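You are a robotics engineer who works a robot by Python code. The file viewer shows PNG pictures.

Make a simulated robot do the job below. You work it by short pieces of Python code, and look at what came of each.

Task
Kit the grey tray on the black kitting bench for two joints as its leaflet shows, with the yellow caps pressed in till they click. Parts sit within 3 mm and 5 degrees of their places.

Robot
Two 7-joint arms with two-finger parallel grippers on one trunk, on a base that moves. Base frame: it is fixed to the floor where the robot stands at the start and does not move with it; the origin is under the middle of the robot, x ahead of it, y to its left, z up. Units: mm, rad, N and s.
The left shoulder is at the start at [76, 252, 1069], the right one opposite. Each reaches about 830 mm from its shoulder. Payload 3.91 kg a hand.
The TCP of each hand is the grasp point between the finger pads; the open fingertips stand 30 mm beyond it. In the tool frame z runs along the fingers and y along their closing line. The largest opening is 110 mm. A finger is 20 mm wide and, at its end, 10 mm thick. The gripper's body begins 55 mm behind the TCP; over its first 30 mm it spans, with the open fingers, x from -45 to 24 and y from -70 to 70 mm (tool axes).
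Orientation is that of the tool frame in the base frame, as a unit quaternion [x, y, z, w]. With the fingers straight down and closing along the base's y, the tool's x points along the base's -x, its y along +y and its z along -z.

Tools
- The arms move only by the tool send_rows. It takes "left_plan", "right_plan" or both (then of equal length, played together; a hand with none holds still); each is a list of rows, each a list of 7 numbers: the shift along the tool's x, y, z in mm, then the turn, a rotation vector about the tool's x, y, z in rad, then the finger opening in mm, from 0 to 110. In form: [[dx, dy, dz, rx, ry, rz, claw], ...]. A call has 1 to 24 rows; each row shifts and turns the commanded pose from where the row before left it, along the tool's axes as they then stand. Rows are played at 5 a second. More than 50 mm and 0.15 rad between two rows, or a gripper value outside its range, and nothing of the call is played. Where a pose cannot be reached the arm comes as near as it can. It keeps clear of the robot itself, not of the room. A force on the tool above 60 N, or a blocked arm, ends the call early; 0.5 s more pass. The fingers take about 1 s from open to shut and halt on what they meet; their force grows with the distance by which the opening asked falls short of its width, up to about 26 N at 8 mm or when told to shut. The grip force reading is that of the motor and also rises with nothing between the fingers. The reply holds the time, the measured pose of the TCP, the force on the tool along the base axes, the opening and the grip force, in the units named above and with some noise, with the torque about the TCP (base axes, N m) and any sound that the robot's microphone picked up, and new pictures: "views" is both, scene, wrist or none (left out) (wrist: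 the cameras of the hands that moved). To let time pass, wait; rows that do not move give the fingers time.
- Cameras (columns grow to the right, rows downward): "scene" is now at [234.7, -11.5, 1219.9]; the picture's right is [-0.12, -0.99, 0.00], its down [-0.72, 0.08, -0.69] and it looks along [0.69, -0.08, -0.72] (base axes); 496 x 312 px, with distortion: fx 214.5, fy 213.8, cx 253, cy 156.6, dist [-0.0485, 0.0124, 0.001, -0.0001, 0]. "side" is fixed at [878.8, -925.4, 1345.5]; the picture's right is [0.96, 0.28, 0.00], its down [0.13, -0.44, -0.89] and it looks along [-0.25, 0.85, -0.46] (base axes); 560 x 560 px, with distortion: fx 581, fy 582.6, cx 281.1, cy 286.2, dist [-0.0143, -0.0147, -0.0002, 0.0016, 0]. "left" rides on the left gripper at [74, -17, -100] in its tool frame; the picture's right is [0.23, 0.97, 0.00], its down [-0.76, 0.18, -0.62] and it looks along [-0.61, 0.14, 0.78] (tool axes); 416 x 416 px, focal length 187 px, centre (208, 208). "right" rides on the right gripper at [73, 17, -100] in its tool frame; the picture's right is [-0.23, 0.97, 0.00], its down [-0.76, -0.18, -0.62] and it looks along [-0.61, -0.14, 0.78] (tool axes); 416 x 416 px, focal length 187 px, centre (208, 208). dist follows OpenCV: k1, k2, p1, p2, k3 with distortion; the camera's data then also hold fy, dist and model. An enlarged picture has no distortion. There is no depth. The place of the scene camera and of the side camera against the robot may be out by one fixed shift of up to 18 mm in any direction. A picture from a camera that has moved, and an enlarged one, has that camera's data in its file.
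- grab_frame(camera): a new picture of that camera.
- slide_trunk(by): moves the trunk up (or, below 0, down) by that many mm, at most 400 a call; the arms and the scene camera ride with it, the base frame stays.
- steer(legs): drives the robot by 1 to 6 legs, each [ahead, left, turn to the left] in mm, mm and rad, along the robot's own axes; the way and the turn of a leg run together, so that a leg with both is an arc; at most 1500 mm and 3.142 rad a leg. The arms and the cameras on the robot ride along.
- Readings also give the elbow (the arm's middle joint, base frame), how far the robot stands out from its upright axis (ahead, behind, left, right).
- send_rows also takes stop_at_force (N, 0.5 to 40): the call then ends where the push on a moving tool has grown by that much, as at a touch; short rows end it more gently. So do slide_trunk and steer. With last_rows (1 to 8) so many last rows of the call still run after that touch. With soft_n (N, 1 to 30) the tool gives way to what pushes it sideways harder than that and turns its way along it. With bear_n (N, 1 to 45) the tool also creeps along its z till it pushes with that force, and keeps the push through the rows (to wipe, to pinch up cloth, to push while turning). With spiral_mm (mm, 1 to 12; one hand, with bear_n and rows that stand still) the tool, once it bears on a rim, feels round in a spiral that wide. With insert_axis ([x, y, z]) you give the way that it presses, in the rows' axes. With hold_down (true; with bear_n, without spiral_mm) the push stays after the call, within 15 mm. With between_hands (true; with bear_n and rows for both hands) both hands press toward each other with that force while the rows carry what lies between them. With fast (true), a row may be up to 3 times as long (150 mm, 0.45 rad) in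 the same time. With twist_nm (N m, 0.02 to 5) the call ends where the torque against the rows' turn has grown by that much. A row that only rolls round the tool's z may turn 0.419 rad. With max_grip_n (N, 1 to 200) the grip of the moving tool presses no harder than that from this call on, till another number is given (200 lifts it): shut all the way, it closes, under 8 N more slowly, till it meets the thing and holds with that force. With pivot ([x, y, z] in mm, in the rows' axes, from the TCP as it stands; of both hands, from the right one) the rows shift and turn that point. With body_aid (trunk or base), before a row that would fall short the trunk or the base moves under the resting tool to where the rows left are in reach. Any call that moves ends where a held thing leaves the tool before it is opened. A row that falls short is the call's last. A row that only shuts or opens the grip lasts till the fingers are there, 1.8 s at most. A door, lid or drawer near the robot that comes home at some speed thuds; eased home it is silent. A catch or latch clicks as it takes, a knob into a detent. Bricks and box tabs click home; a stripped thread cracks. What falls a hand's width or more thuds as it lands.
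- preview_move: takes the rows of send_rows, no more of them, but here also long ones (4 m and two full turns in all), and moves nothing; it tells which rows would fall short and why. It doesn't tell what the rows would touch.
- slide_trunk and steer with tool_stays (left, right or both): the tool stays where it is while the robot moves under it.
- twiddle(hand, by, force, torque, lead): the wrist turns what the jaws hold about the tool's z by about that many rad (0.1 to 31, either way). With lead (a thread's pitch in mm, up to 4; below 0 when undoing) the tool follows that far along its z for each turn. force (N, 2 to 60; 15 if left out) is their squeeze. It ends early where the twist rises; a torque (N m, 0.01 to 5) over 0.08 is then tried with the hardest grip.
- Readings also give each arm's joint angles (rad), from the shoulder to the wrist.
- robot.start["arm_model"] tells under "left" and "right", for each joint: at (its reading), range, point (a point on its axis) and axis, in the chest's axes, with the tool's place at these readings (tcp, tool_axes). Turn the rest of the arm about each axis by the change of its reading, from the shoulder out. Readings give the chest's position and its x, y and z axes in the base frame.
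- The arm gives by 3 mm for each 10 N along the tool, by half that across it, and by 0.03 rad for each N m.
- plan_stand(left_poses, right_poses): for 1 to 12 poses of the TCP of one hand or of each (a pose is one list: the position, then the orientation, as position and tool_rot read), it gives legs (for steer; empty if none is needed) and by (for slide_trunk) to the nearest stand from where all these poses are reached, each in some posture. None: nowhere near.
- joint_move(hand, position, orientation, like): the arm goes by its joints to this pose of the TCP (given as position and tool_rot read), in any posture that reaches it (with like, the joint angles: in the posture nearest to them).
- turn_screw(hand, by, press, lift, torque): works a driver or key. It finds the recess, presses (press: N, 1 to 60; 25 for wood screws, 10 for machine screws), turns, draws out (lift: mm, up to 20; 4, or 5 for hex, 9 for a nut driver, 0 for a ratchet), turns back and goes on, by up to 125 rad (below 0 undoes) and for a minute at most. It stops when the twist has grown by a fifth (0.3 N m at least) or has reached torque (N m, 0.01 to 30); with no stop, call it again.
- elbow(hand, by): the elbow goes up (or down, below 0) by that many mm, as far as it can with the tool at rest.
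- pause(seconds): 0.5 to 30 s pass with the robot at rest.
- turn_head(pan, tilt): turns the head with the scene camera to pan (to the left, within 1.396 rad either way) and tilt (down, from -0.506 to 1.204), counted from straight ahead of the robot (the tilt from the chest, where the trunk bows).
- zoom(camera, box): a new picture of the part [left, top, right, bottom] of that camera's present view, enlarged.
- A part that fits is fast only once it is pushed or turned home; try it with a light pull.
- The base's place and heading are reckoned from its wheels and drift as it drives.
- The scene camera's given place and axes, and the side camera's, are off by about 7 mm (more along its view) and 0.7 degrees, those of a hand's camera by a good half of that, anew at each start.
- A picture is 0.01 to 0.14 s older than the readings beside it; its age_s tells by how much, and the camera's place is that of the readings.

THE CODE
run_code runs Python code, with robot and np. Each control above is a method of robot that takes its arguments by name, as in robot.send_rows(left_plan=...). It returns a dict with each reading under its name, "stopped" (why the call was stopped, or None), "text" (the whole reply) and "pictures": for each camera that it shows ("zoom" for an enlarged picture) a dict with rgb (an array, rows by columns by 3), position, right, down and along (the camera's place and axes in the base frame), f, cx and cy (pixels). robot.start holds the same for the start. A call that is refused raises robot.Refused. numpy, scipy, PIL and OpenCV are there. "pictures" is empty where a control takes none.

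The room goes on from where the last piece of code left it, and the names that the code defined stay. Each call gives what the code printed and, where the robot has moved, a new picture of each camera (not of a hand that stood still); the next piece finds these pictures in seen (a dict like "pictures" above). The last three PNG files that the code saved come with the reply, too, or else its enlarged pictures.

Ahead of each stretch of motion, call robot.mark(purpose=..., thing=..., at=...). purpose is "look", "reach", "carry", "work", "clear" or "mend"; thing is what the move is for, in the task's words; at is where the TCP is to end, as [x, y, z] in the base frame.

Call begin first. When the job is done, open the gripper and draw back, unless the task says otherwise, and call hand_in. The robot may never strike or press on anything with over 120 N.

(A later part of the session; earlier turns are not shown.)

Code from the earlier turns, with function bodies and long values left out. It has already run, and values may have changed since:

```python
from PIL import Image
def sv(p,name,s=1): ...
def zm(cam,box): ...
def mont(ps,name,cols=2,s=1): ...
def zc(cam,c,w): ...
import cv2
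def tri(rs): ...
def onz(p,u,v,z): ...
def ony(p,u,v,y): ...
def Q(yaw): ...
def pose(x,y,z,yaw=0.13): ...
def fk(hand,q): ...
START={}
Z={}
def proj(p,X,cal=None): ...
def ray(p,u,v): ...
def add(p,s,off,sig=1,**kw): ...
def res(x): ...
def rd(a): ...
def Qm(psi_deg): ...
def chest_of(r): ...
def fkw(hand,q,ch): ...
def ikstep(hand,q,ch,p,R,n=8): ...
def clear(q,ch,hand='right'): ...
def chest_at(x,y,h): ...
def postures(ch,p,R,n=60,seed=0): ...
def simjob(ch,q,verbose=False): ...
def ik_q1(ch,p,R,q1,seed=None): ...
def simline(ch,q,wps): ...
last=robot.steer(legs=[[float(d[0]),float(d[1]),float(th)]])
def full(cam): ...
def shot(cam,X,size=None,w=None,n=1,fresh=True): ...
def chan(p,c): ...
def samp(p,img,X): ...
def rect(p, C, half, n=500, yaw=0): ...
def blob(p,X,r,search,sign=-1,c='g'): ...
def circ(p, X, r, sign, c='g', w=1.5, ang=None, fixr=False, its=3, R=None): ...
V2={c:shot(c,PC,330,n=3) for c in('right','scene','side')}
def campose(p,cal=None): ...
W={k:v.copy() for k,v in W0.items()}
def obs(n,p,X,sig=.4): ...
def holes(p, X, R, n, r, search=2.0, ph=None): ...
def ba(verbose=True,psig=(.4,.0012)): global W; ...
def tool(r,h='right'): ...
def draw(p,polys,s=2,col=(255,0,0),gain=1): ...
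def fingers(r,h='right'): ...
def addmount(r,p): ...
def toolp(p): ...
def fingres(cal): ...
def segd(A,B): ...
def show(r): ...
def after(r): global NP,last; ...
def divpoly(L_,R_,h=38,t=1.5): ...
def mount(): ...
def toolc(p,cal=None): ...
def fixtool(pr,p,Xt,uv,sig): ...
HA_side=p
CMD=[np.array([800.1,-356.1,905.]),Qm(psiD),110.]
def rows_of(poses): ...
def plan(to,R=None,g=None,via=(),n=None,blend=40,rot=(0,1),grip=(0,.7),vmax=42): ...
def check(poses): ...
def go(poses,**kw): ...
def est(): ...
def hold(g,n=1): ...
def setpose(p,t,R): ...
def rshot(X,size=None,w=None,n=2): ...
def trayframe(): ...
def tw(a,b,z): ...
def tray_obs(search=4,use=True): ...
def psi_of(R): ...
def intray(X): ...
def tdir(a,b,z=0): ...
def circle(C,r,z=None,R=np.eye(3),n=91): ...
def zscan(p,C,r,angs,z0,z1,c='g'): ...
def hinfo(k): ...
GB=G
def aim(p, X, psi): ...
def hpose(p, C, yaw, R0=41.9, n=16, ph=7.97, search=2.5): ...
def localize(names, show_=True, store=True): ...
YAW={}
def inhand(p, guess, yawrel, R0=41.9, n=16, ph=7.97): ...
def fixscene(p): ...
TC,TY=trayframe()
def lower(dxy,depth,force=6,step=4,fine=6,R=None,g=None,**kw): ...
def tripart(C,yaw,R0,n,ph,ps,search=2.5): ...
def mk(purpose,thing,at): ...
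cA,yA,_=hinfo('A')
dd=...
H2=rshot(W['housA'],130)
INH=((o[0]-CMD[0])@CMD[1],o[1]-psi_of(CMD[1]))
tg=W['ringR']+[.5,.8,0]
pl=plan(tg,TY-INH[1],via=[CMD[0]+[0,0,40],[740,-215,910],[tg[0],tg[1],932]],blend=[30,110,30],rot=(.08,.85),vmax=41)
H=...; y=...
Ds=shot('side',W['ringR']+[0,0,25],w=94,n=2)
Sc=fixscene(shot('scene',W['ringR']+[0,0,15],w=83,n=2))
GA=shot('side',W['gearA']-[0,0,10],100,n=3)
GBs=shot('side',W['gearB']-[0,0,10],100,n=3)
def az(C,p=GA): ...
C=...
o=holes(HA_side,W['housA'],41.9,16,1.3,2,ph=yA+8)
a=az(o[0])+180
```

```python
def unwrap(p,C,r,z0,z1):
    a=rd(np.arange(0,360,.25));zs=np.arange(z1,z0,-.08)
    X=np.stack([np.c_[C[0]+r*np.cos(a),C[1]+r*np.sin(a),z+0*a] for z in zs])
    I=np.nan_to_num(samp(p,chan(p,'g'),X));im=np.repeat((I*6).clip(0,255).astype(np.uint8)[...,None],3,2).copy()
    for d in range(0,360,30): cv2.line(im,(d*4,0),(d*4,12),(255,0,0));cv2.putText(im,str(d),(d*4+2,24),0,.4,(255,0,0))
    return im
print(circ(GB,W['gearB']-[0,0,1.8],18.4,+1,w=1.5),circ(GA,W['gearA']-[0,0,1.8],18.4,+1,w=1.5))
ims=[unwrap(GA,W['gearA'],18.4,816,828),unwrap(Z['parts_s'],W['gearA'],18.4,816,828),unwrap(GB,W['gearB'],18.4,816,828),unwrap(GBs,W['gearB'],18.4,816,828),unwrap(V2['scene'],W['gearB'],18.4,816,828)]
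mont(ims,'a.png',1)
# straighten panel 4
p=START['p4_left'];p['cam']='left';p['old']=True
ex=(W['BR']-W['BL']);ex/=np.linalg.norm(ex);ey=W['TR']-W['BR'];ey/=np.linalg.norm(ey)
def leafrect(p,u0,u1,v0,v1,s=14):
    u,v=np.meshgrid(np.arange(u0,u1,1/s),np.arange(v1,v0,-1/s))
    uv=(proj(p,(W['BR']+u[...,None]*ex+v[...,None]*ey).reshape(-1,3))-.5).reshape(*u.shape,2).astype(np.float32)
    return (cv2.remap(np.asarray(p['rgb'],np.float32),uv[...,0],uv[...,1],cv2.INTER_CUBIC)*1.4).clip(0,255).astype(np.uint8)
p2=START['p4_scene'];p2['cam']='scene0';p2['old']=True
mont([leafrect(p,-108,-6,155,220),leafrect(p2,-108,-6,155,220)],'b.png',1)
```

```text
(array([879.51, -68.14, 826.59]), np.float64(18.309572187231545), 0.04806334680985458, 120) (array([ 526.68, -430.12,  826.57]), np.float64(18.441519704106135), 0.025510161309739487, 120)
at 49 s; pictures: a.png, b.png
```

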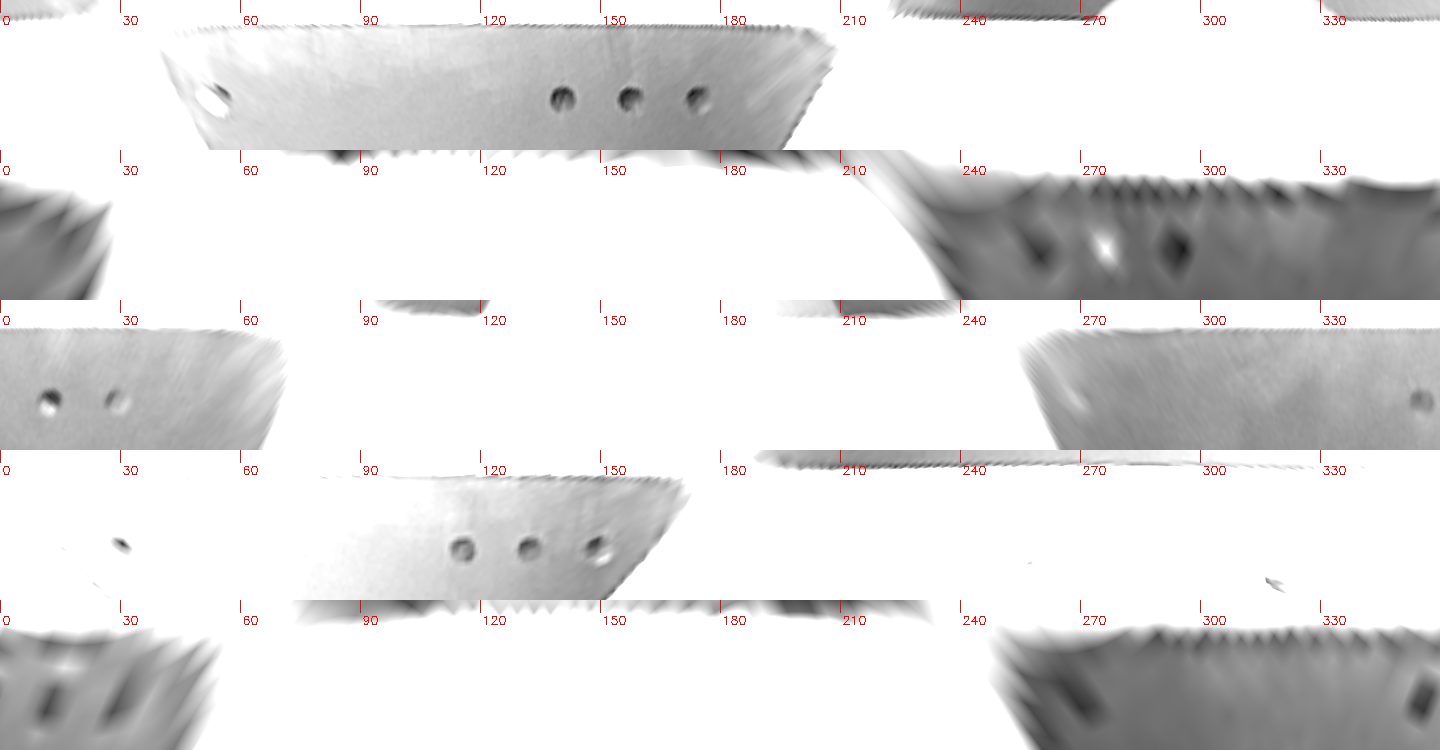

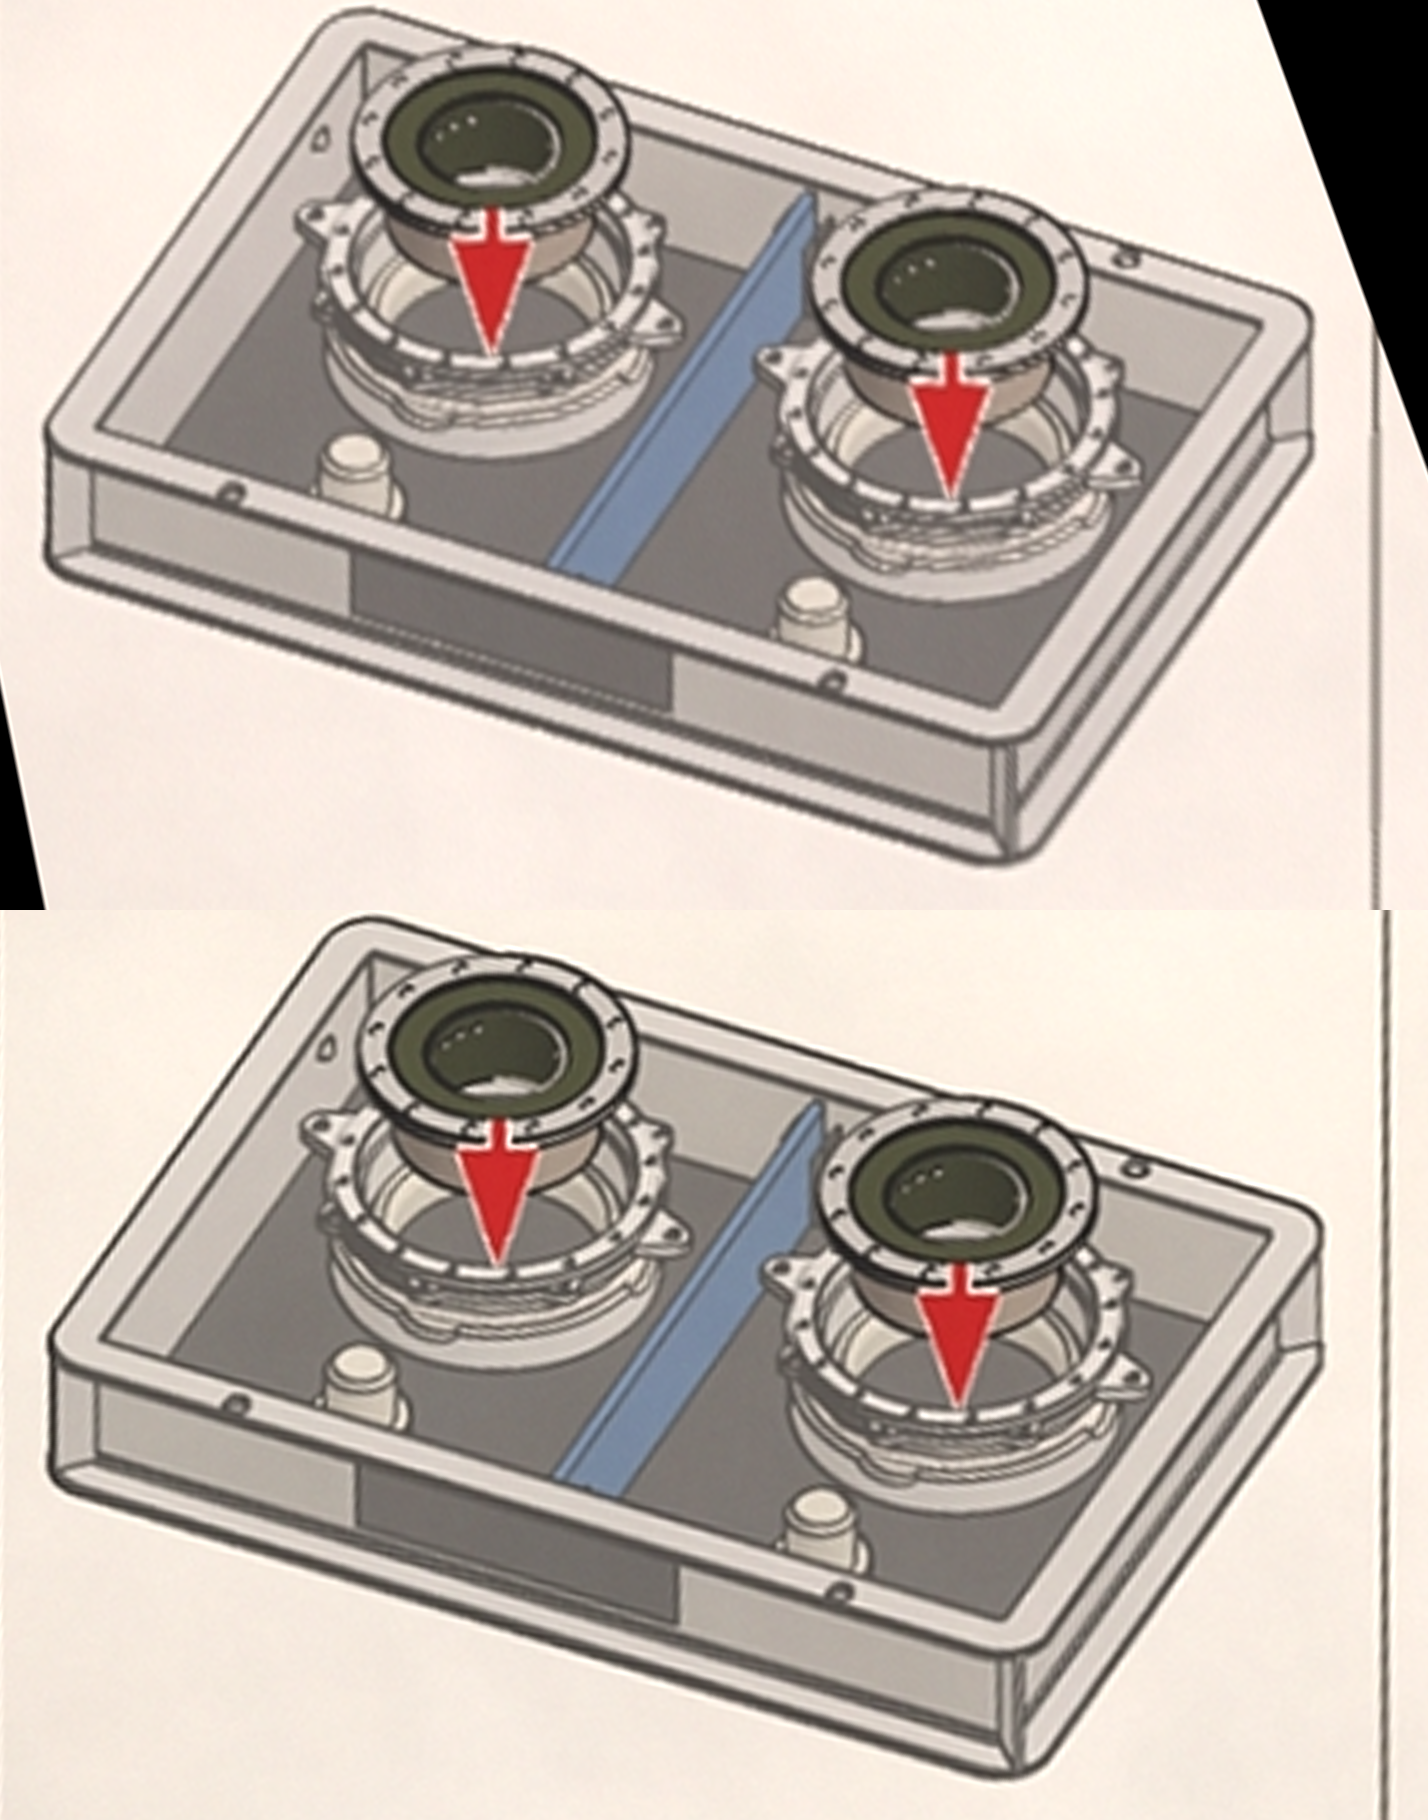

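```python
print(last['chest axes'],last['trunk travel left (down, up)'],last['robot x, y, heading'])
mk('clear','second housing',CMD[0])
CMDsave=CMD[0].copy()
go([(CMD[0]+[0,0,.7],CMD[1].copy(),96.5)])
g=W['gearB']
pl=plan([g[0],g[1],878],-25,88,via=[CMD[0]+[0,0,62],[g[0]-10,g[1]+30,910]],blend=[28,40],rot=(.2,.95),grip=(.3,.8))
if 'every row' in check(pl):
    mk('reach','first green insert',[g[0],g[1],855])
    go(pl)
    G=rshot(g,100);o=hpose(G,g,-5.5,33.58,12,0);print(o,o[0]-g)
    Sc=fixscene(shot('scene',TC,270,n=3))
    print('scene check',[blob(Sc,W[n],3.3,3)[0]-W[n] for n in('hFL','hFR','hBR','hBL')])
    for n in('housL','housR'): print(n,intray(holes(Sc,W[n],41.9,16,1.3,2,ph=TY+8)[0]))
    mont([draw(G,[]),draw(Sc,[],1.68)],'a.png',2)
```

```text
[[0.8722, 0.4417, -0.2101], [-0.4518, 0.8921, 0.0], [0.1875, 0.0949, 0.9777]] [-494.0, 21.0] [239.1, 147.2, 0.468]
t 49.6 tcp [818.4 126.2 855.9] psi 15.06 zaxis [-0.002, -0.002, -1.0] F [-0.4, 0.1, -0.7] T [0.01, 0.0, 0.0] grip 96.4 0.1
  q [ 1.49  0.73 -1.71  1.42  1.39 -1.21  0.94] elbow [686.9, -129.1, 1158.5] chest [239.7, 149.7, 1244.5] fk [817.96 125.4  854.55] clr 122 stopped None
  >> right joints allow a turn about the tool's z of: [2.094, -3.84]
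  from cam [817.48 125.76 855.25]
9 rows; arm clr 126 hand clr 268 err 0.0 [ 1.48  1.09 -1.67  1.35  1.51 -1.19  1.18] every row is in reach
t 51.9 tcp [880.8 -69.5 879.1] psi -25.18 zaxis [-0.003, 0.007, -1.0] F [0.6, -0.2, 0.7] T [0.01, -0.03, -0.01] grip 89.3 0.0
  q [ 1.48  1.09 -1.67  1.34  1.52 -1.19  1.18] elbow [653.0, -239.3, 1187.5] chest [239.5, 149.7, 1244.7] fk [881.08 -69.82 878.16] clr 169 stopped None
  >> right joints allow a turn about the tool's z of: [1.745, -4.189]
  from cam [880.64 -71.1  878.52]
(array([879.46, -66.86, 826.39]), np.float64(-5.25), 0.02, 11) [-0.48  1.36 -2.01]
scene check [array([0.22, 0.26, 0.  ]), array([0.36, 0.37, 0.  ]), array([0.04, 0.5 , 0.  ]), array([-0.11,  0.21,  0.  ])]
housL [ 26.05  68.68 851.97]
housR [ 26.17 -67.98 852.02]
at 52 s; pictures: scene, right, side, a.png
```

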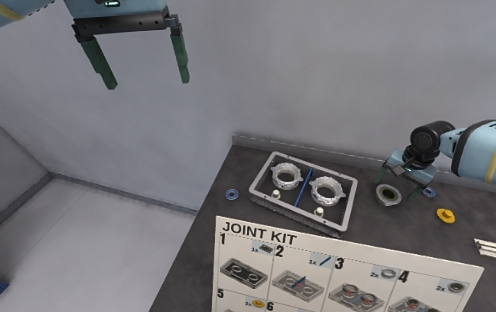

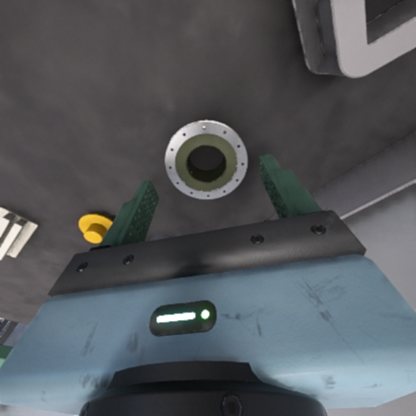

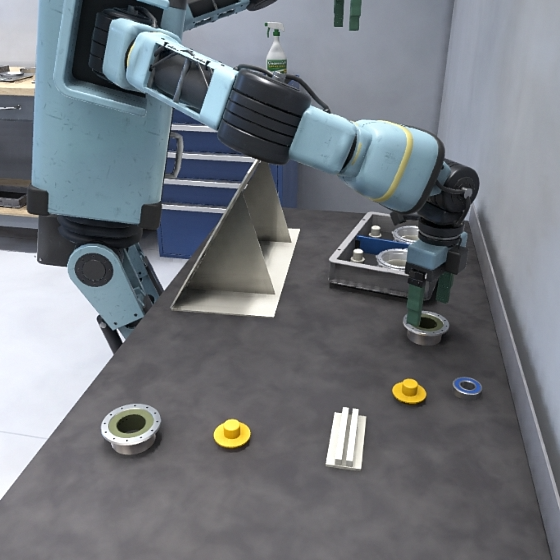

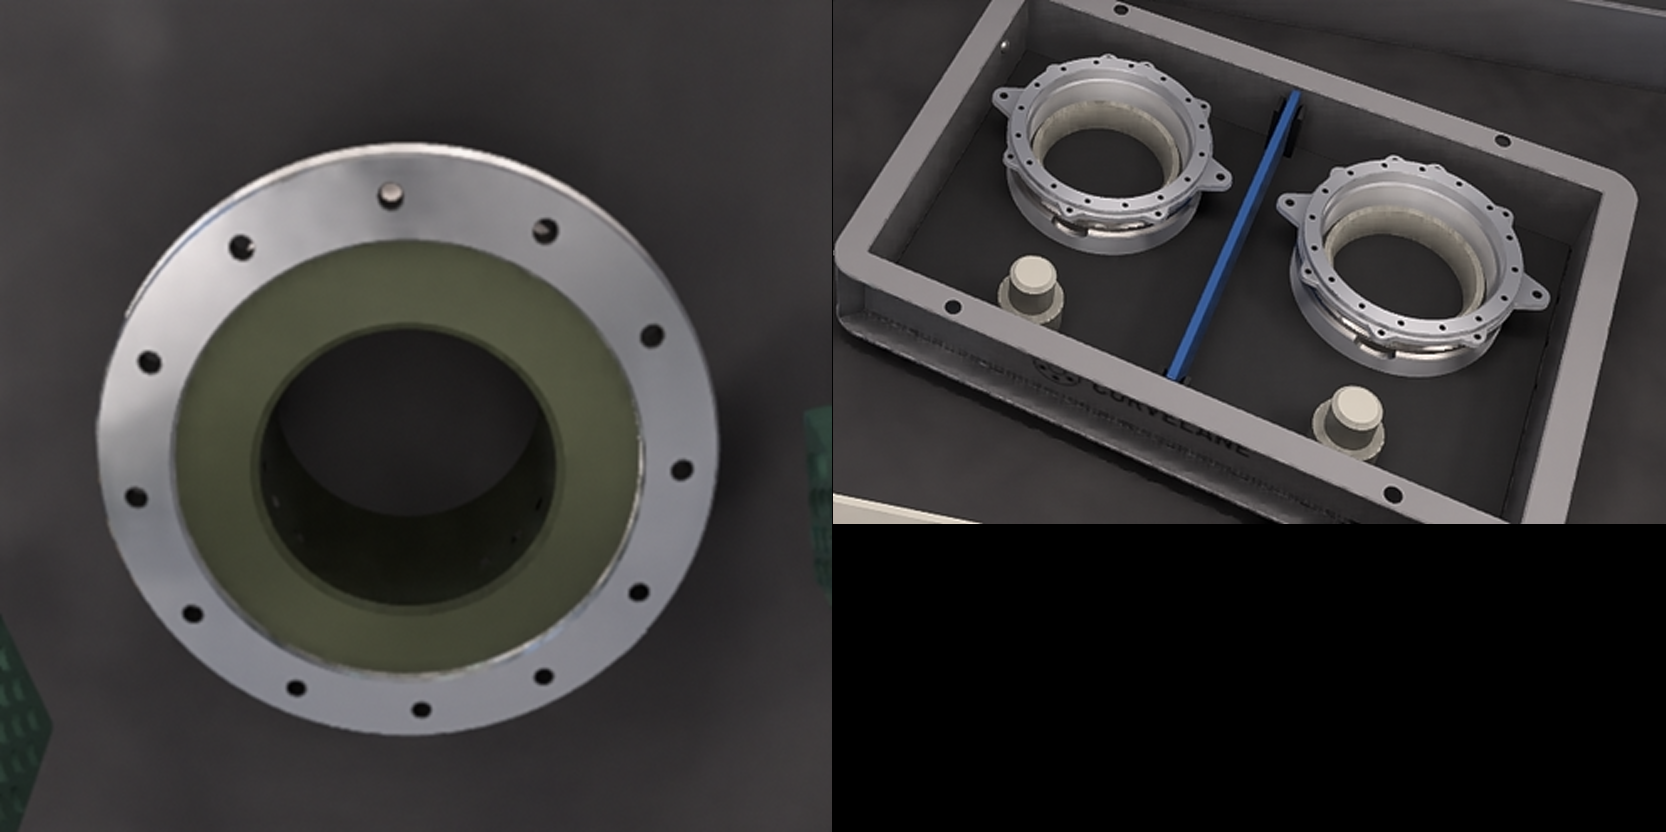

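```python
obs('gearB',G,o[0],.4)
C,yg=o[0],o[1]
go(plan(C+[0,0,27.3],None,83))
G=rshot(C,100);o=hpose(G,C,yg,33.58,12,0);print(o,'in tool',(o[0]-CMD[0])@CMD[1])
obs('gearB',G,o[0],.4)
def fing2(t,R,w):
    o=w/2;out=[]
    for s in(-1,1):
        out.append(t+np.array([[10,s*o,30],[-10,s*o,30],[-10,s*(o+10),30],[10,s*(o+10),30],[10,s*o,30],[10,s*o,0]])@R.T)
    return out
tt=CMD[0]+W['gearB']-o[0]
Ds=shot('side',W['gearB'],w=94,n=2)
F3=rshot(CMD[0]+CMD[1]@[0,41,27],w=70);F4=rshot(CMD[0]+CMD[1]@[0,-41,27],w=70)
fl=fing2(CMD[0],CMD[1],last['right_grip_width'])
mont([draw(F4,fl,gain=1.8),draw(F3,fl,gain=1.8)],'a.png',2)
Image.fromarray(draw(Ds,fing2(tt,CMD[1],last['right_grip_width']),3,gain=1.4)[300:1300,300:1400]).save('b.png')
```

```text
t 52.9 tcp [879.6 -66.6 855.4] psi -25.18 zaxis [0.0, 0.0, -1.0] F [0.0, -0.4, 0.9] T [-0.02, 0.05, -0.01] grip 83.0 0.0
  q [ 1.46  1.06 -1.71  1.3   1.52 -1.13  1.18] elbow [656.3, -230.1, 1176.6] chest [239.5, 149.8, 1244.6] fk [879.75 -68.26 853.93] clr 162 stopped None
  >> right joints allow a turn about the tool's z of: [1.745, -4.189]
  from cam [879.74 -67.13 854.04]
(array([880.43, -66.7 , 826.23]), np.float64(-5.32), 0.02, 11) in tool [-0.82  0.55 27.46]
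at 53 s; pictures: scene, right, side, a.png, b.png
```

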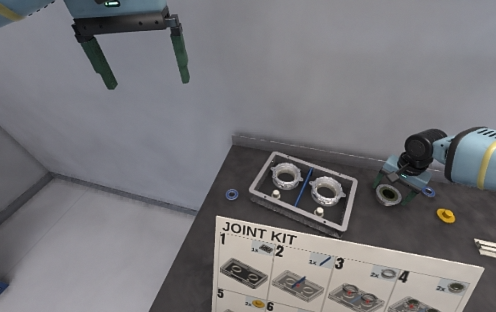

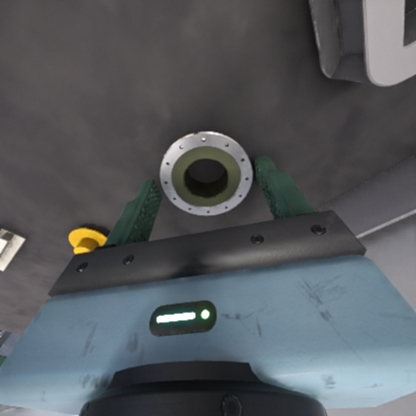

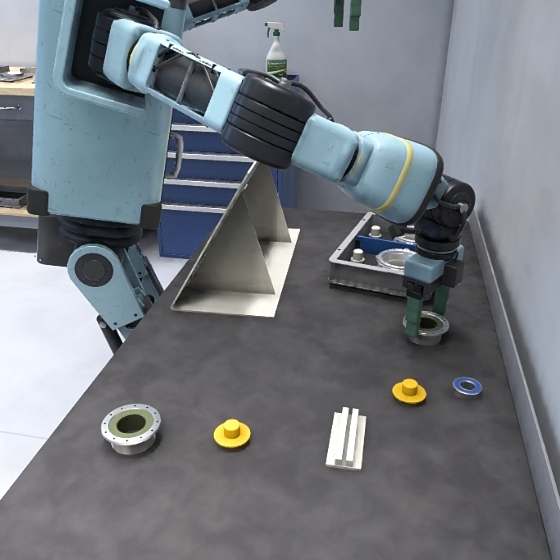

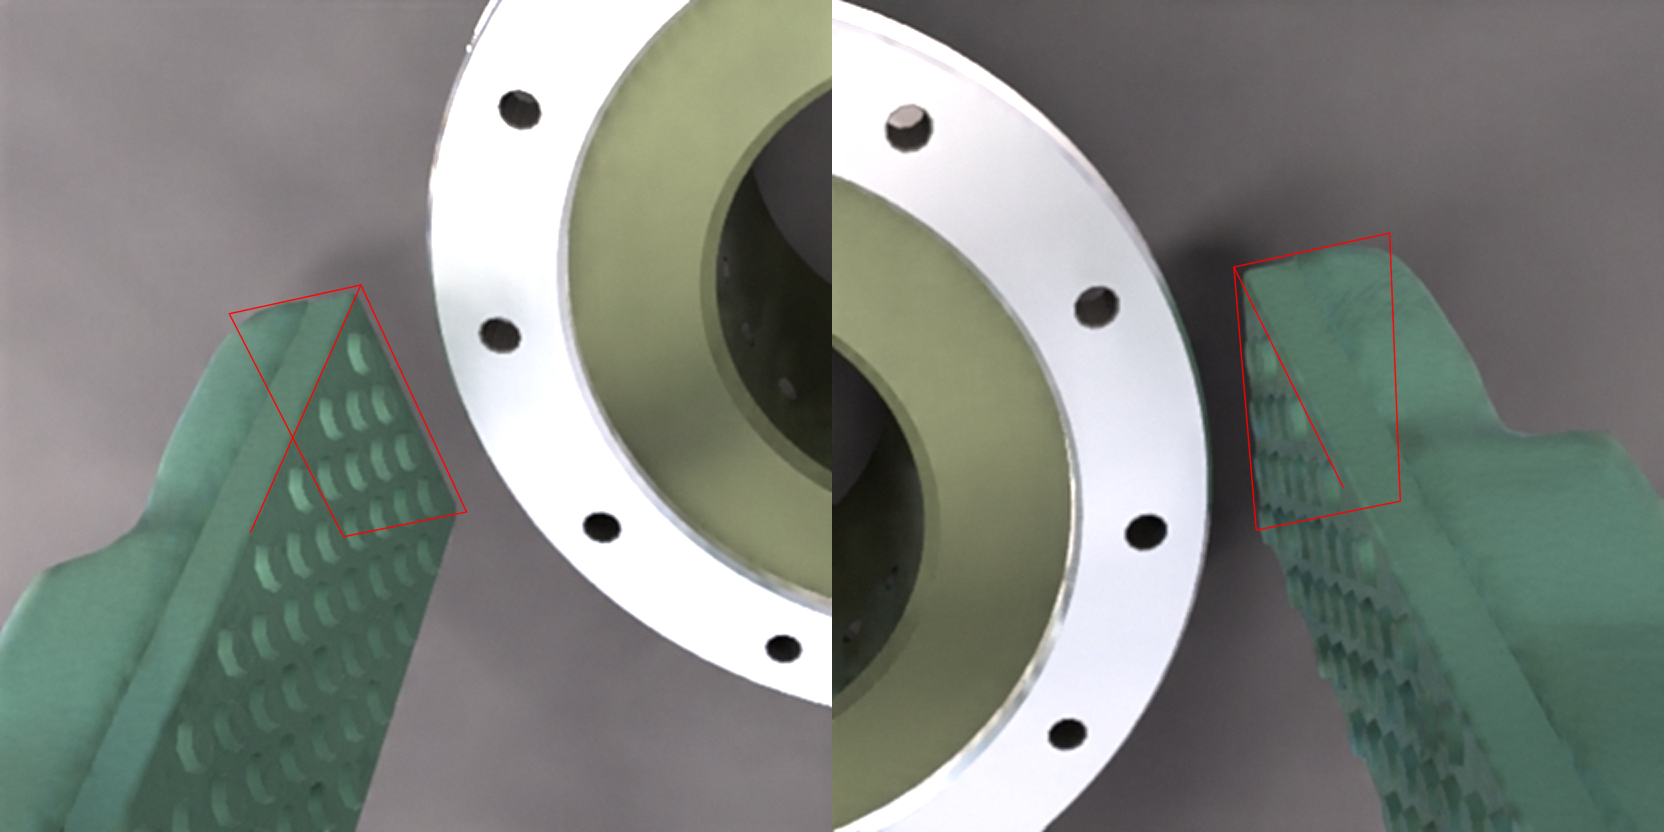

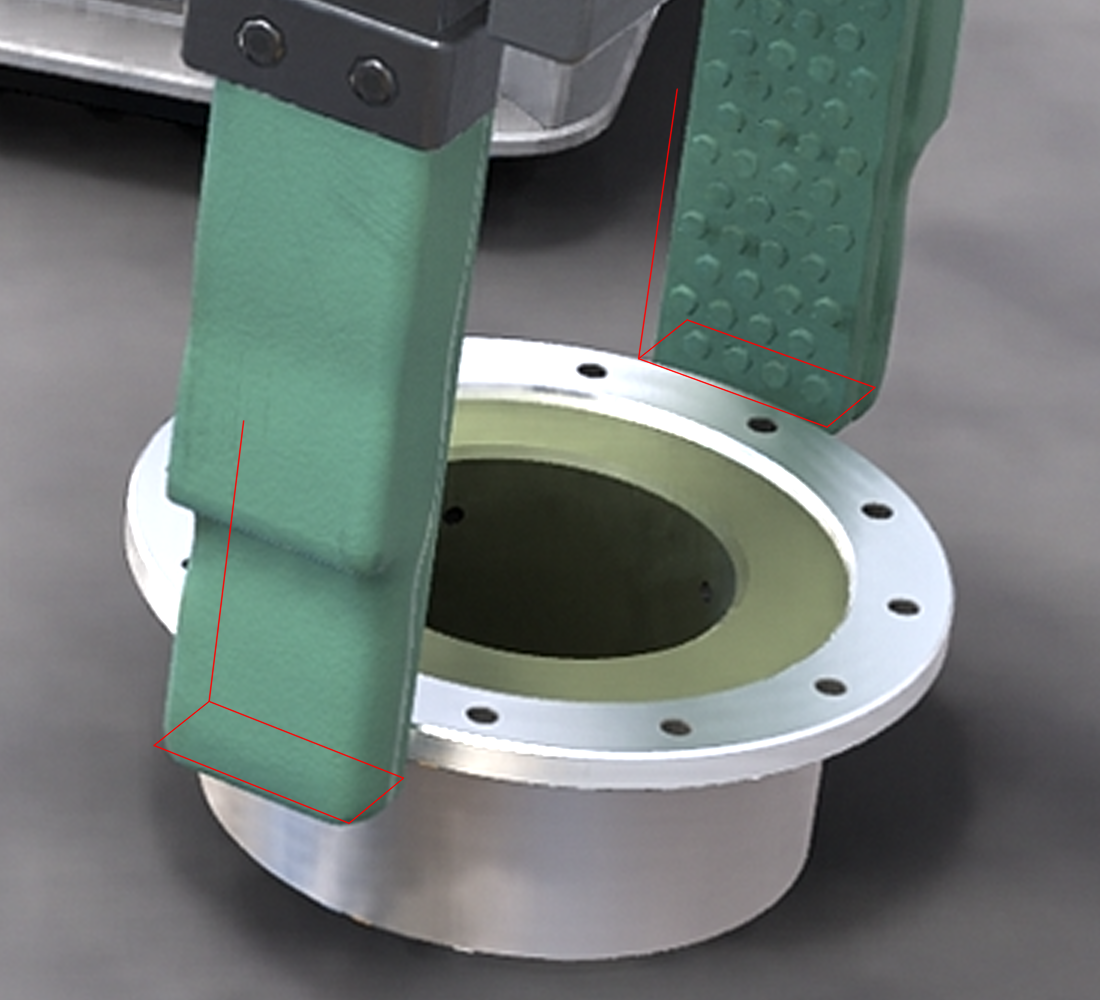

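```python
r=go(hold(0))
G=rshot(C,100);Cg,y=inhand(G,np.array([-.8,0,27.4]),yg+25,33.58,12,0)
INH=((Cg-CMD[0])@CMD[1],y-psi_of(CMD[1]));print(INH)
W['housL']=tw(25.9,68.5,852);W['housR']=tw(26.05,-68.25,852)
tg=W['housL']+[0,.6,0];tg[2]=852+4+8+27.4-1.8
ps=TY+12.2+30-INH[1];print(ps)
pl=plan(tg,ps,via=[CMD[0]+[0,0,80],[tg[0],tg[1],938]],blend=[55,32],rot=(.08,.85),vmax=36)
check(pl);print([p[0].round().tolist() for p in pl])
Image.fromarray(draw(G,[])).save('a.png')
```

```text
t 53.8 tcp [879.6 -66.5 855.5] psi -25.18 zaxis [0.0, 0.0, -1.0] F [-0.6, 0.7, 0.0] T [-0.03, 0.03, -0.04] grip 74.9 25.8
  q [ 1.46  1.06 -1.71  1.3   1.52 -1.13  1.18] elbow [656.3, -230.1, 1176.6] chest [239.6, 149.7, 1244.6] fk [879.46 -67.43 853.74] clr 161 stopped None
  >> right_mean force: [0.24, -0.1, -0.04]
  >> right joints allow a turn about the tool's z of: [1.745, -4.189]
  from cam [879.77 -67.04 854.05]
part at [880.31 -67.44 826.13] yaw -5.39 tilt deg [0.12 0.16] n 10 in tool [-1.02 -0.17 27.56]
(array([-1.02, -0.17, 27.56]), np.float64(19.614720045107124))
15.16769728639417
15 rows; arm clr 125 hand clr 302 err 0.1 [ 1.56  0.34 -1.68  1.    1.49 -1.3   0.89] every row is in reach
[[879.0, -67.0, 863.0], [879.0, -67.0, 885.0], [878.0, -56.0, 916.0], [874.0, -28.0, 933.0], [870.0, 5.0, 935.0], [865.0, 39.0, 935.0], [861.0, 72.0, 936.0], [857.0, 106.0, 936.0], [852.0, 139.0, 936.0], [848.0, 172.0, 937.0], [843.0, 206.0, 937.0], [839.0, 239.0, 937.0], [836.0, 260.0, 915.0], [836.0, 261.0, 896.0], [836.0, 261.0, 890.0]]
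at 54 s; pictures: scene, right, side, a.png
```

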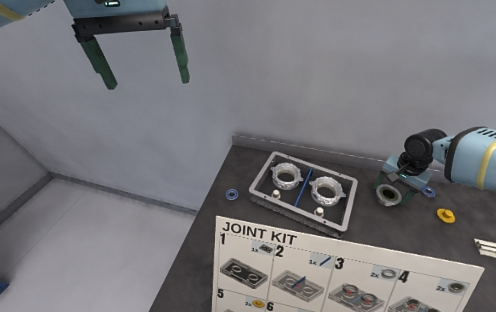

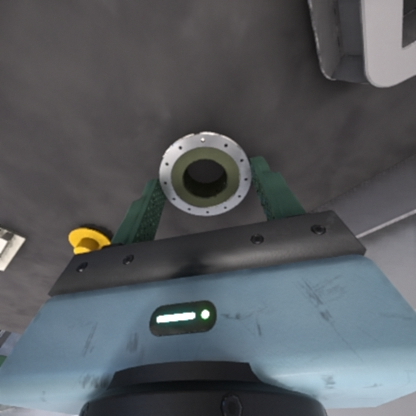

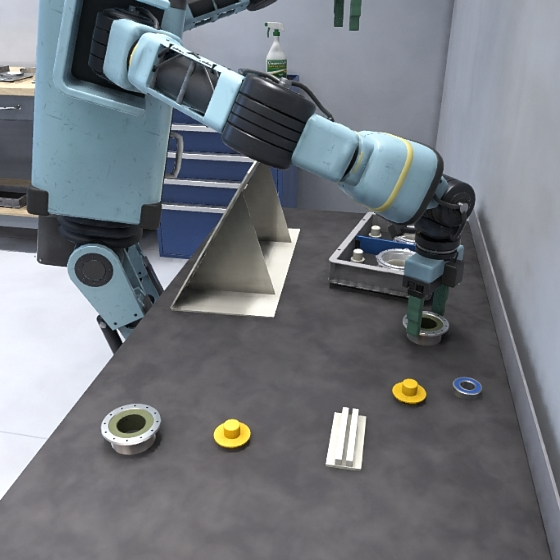

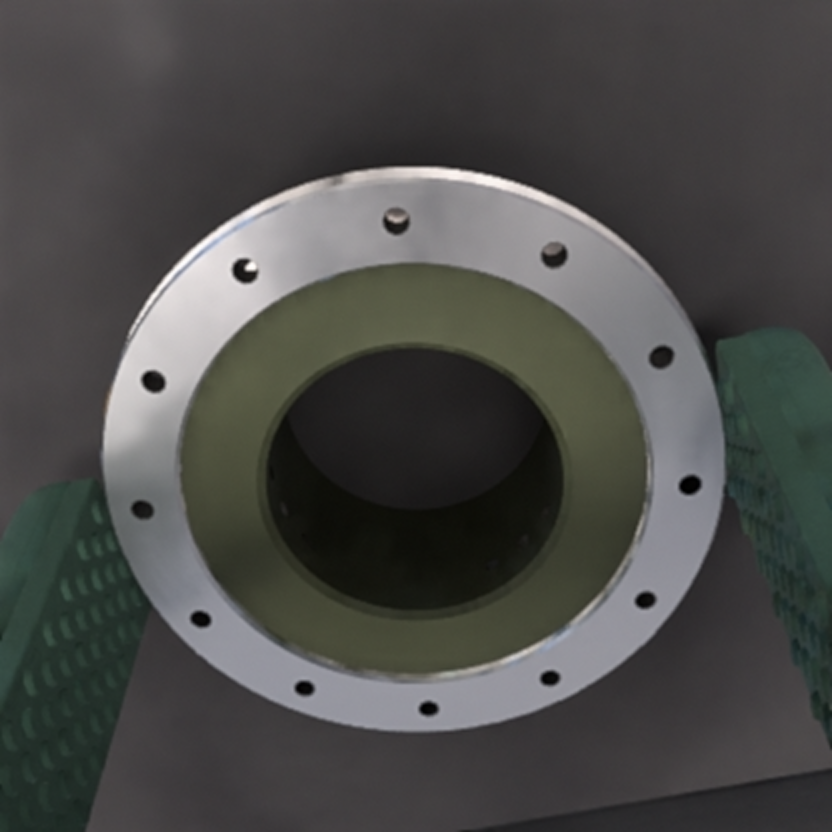

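```python
tg[2]=892;tg[1]+=.6
pl=plan(tg,ps,via=[CMD[0]+[0,0,80],[tg[0],tg[1],940]],blend=[55,28],rot=(.08,.85),vmax=34)
mk('carry','first green insert',[tg[0],tg[1],881])
r=go(pl)
def gear_view(hn,names):
    global H,Ds,Sc
    p,pics=localize(names,store=False)
    H=rshot(CMD[0]+[0,0,-35],125,n=3);C,y=inhand(H,INH[0],INH[1],33.58,12,0)
    oh=holes(H,W[hn],41.9,16,1.3,1.2,ph=YAW[hn]+7.97);print('housing seen',oh)
    print('off (hand cam)',C-oh[0],'yaw',(y-TY)%30)
    Ds=shot('side',W[hn]+[0,0,10],w=94,n=3);Sc=fixscene(shot('scene',W[hn]+[0,0,10],w=83,n=3))
    C2,_=tripart(C,y,33.58,12,0,[Ds,Sc],1.5);C3,_=tripart(W[hn],YAW[hn],41.9,16,7.97,[Ds,Sc],1.2);print('off2',C2-C3)
    mont([draw(H,[]),draw(Ds,[],1.5),draw(Sc,[],1.68)],'a.png',2)
    return C-oh[0],C2-C3
if not r['stopped']: o1,o2=gear_view('housL',['pegL','housR','housL'])
```

```text
t 57.2 tcp [837.6 263.5 892.4] psi 15.29 zaxis [0.0, 0.0, -1.0] F [0.0, -0.3, -1.9] T [-0.01, -0.02, 0.0] grip 74.9 26.2
  q [ 1.55  0.33 -1.67  0.99  1.48 -1.31  0.89] elbow [692.8, 4.6, 1165.8] chest [239.4, 149.7, 1244.8] fk [836.6  262.33 891.62] clr 125 stopped None
  >> right joints allow a turn about the tool's z of: [2.094, -3.84]
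  from cam [837.24 261.6  891.89]
  pegL (array([0.01, 0.04, 0.  ]), np.float64(7.68), (0.013508228886837337, 120)) ok
  housR (array([ 0.03, -0.03,  0.  ]), np.float64(41.82), (np.float64(0.78), 0.05, 12)) ok
  housL (array([-0.07, -0.15,  0.  ]), np.float64(41.77), (np.float64(0.4), 0.03, 9)) ok
true tool [835.72 260.9  892.67] true-cmd [-0.1  -0.95  0.67] psi 15.28 tilt mrad [ 0.48 -0.67]
part at [836.77 260.97 865.17] yaw 34.97 tilt deg [-0.01  0.26] n 9 in tool [-1.03 -0.19 27.5 ]
housing seen (array([835.78, 260.5 , 852.  ]), np.float64(41.78), np.float64(0.4), 0.02, 9)
off (hand cam) [ 0.99  0.47 13.17] yaw 12.389296042916015
tri [836.57 261.29 865.76] [0.0, 0.0] in tray [ 26.56  69.23 865.76] yaw-TY 42.38 [(np.float64(33.63), np.float64(35.0), 0.05, 9), (np.float64(33.5), np.float64(34.93), 0.02, 11)]
tri [836.09 260.94 851.81] [0.0, 0.0] in tray [ 26.13  68.82 851.81] yaw-TY -0.20 [(np.float64(41.98), np.float64(0.25), 0.06, 11), (np.float64(41.88), np.float64(0.46), 0.02, 8)]
off2 [ 0.48  0.35 13.95]
at 57 s; pictures: scene, right, side, a.png
```

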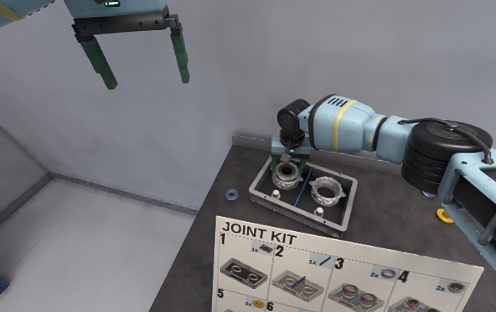

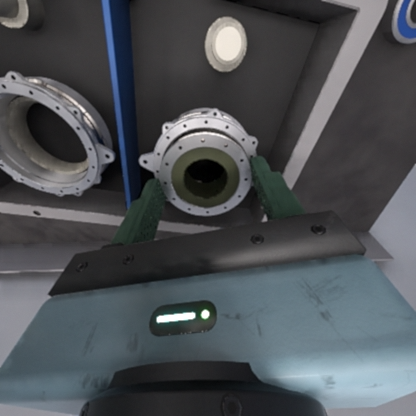

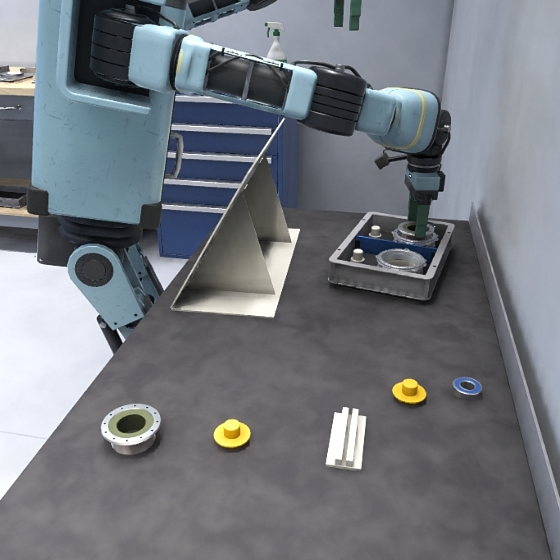

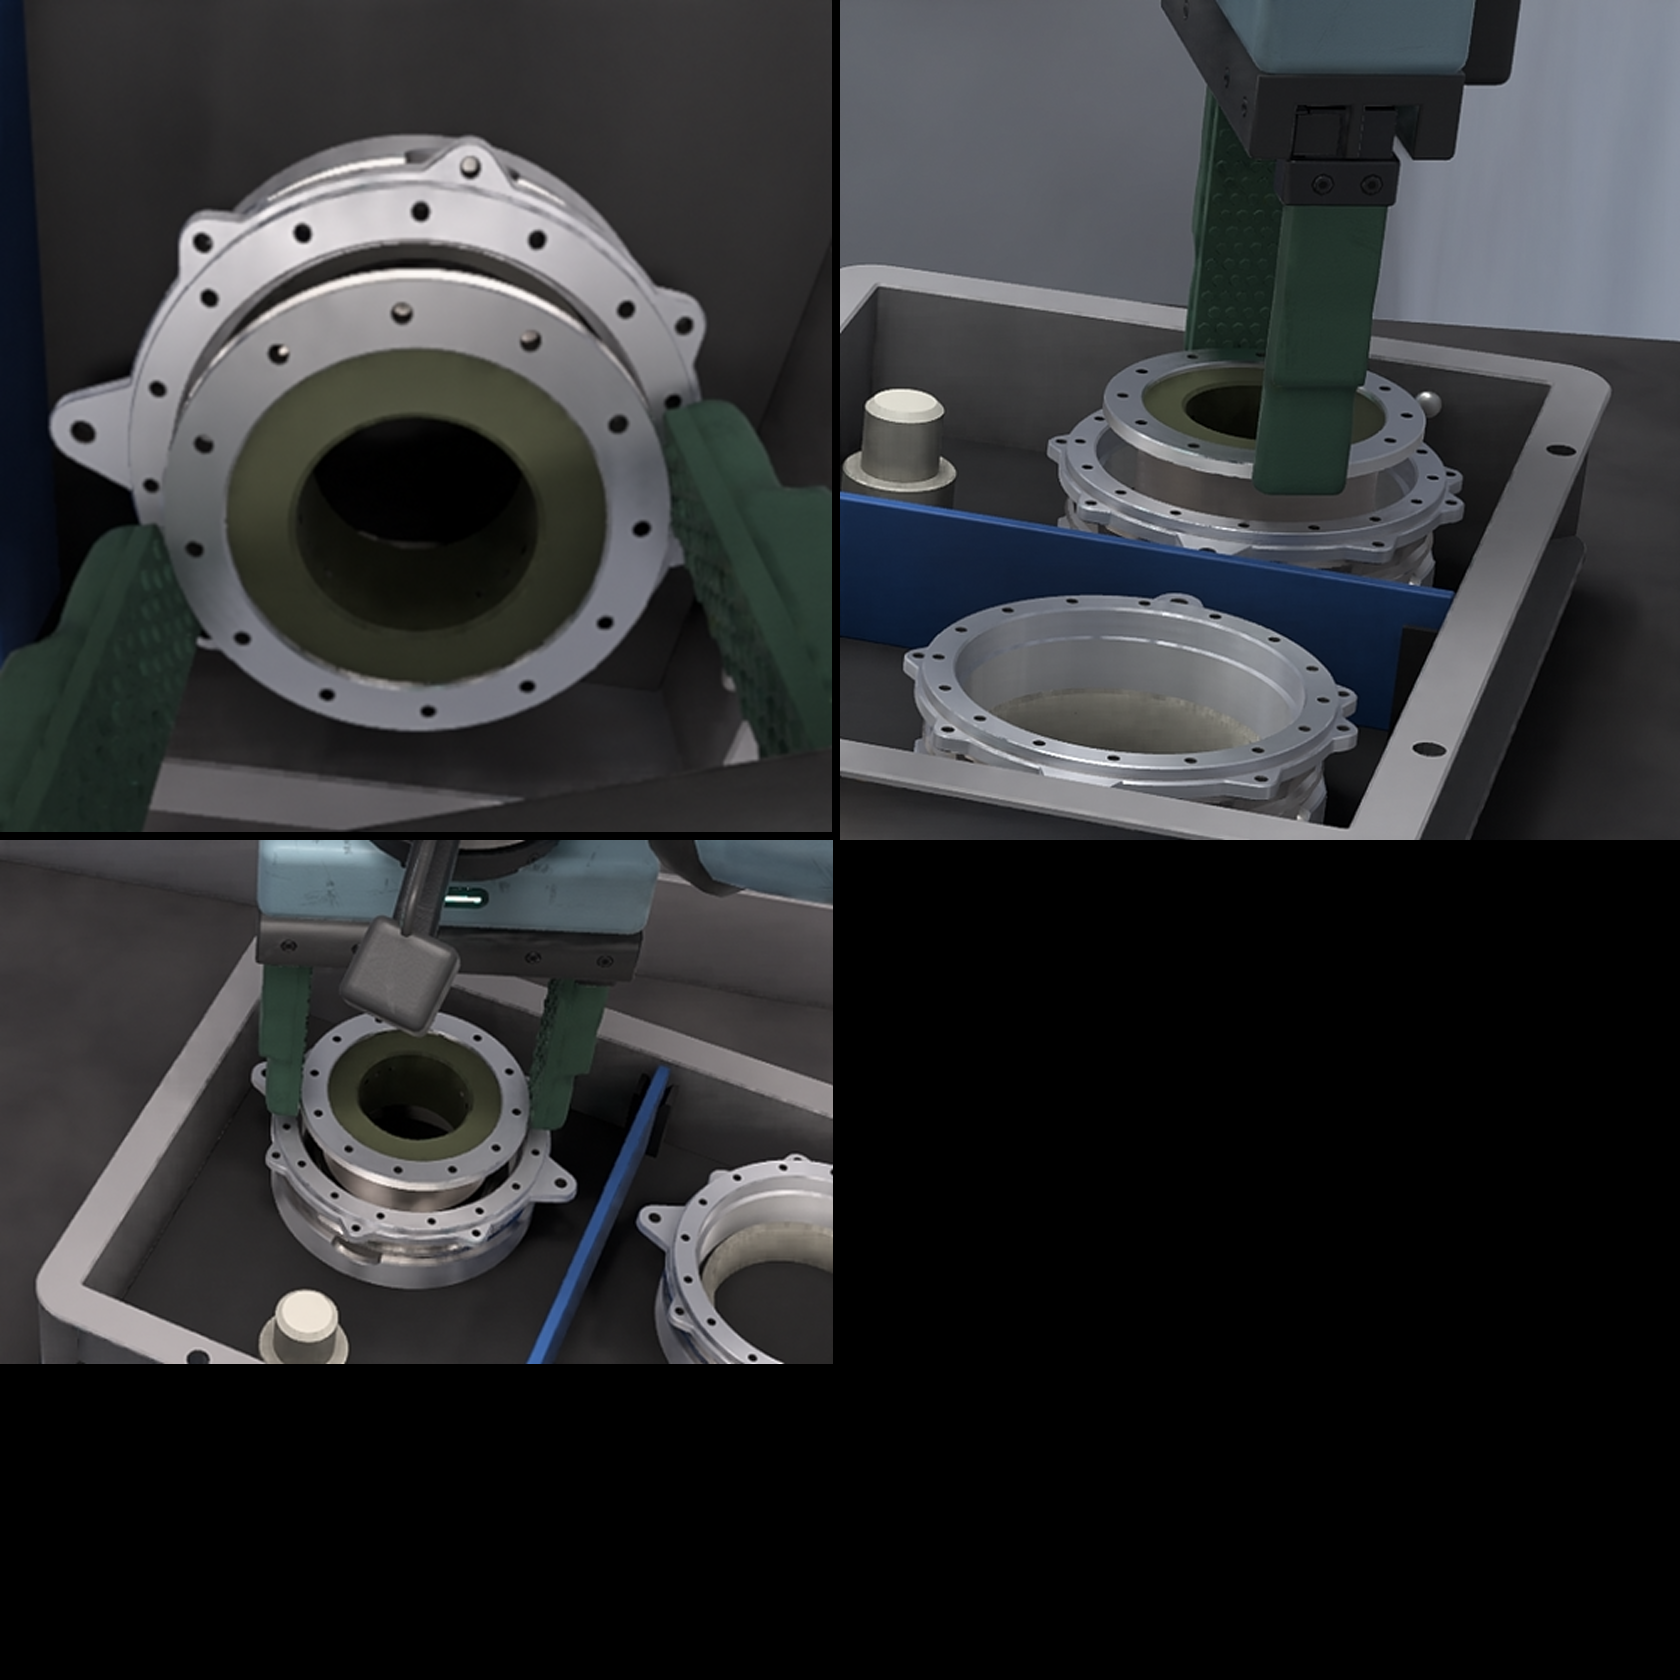

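```python
lower([-.55,-.55],12.3,force=4,step=3,fine=4.5)
o1,o2=gear_view('housL',['pegL','housR','housL'])
```

```text
6 rows
t 59.2 tcp [836.4 262.3 882.2] psi 15.29 zaxis [0.0, -0.002, -1.0] F [0.0, 0.7, -0.2] T [0.05, 0.01, 0.01] grip 74.9 25.7
  q [ 1.53  0.33 -1.67  0.98  1.47 -1.29  0.88] elbow [687.9, 7.4, 1159.6] chest [239.4, 149.7, 1244.7] fk [835.18 261.88 880.78] clr 120 stopped stopped in row 6 (right hand): the force on the tool changed by as much as was asked; the commanded pose now lies on the row's line, as far along as the tool got
  >> right joints allow a turn about the tool's z of: [2.094, -3.84]
  >> stopped in row 6 (right hand): the force on the tool changed by as much as was asked; the commanded pose now lies on the row's line, as far along as the tool got
  from cam [835.04 262.34 882.74]
  CMD reset [835.54 262.17 881.91]
went down 10.446482497517536
  pegL (array([0.01, 0.04, 0.  ]), np.float64(7.67), (0.013844988542426329, 120)) ok
  housR (array([ 0.05, -0.04,  0.  ]), np.float64(41.85), (np.float64(0.71), 0.02, 10)) ok
  housL (array([-0.1 , -0.12,  0.  ]), np.float64(41.73), (np.float64(0.48), 0.02, 13)) ok
true tool [835.   260.36 882.76] true-cmd [-0.27 -0.94  1.21] psi 15.28 tilt mrad [ 0.64 -0.2 ]
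part at [836.04 260.46 855.28] yaw 34.92 tilt deg [-0.02  0.27] n 12 in tool [-1.01 -0.17 27.49]
housing seen (array([835.71, 260.52, 852.  ]), np.float64(41.73), np.float64(0.48), 0.03, 13)
off (hand cam) [ 0.33 -0.07  3.28] yaw 12.340433029737056
tri [835.94 260.75 855.67] [0.0, 0.0] in tray [ 26.    68.62 855.67] yaw-TY 42.27 [(np.float64(33.6), np.float64(34.83), 0.05, 9), (np.float64(33.49), np.float64(34.88), 0.02, 10)]
tri [836.06 260.84 851.73] [0.0, 0.0] in tray [ 26.11  68.72 851.73] yaw-TY -0.21 [(np.float64(41.96), np.float64(0.25), 0.04, 9), (np.float64(41.84), np.float64(0.43), 0.04, 12)]
off2 [-0.12 -0.09  3.93]
at 59 s; pictures: scene, right, side, a.png
```

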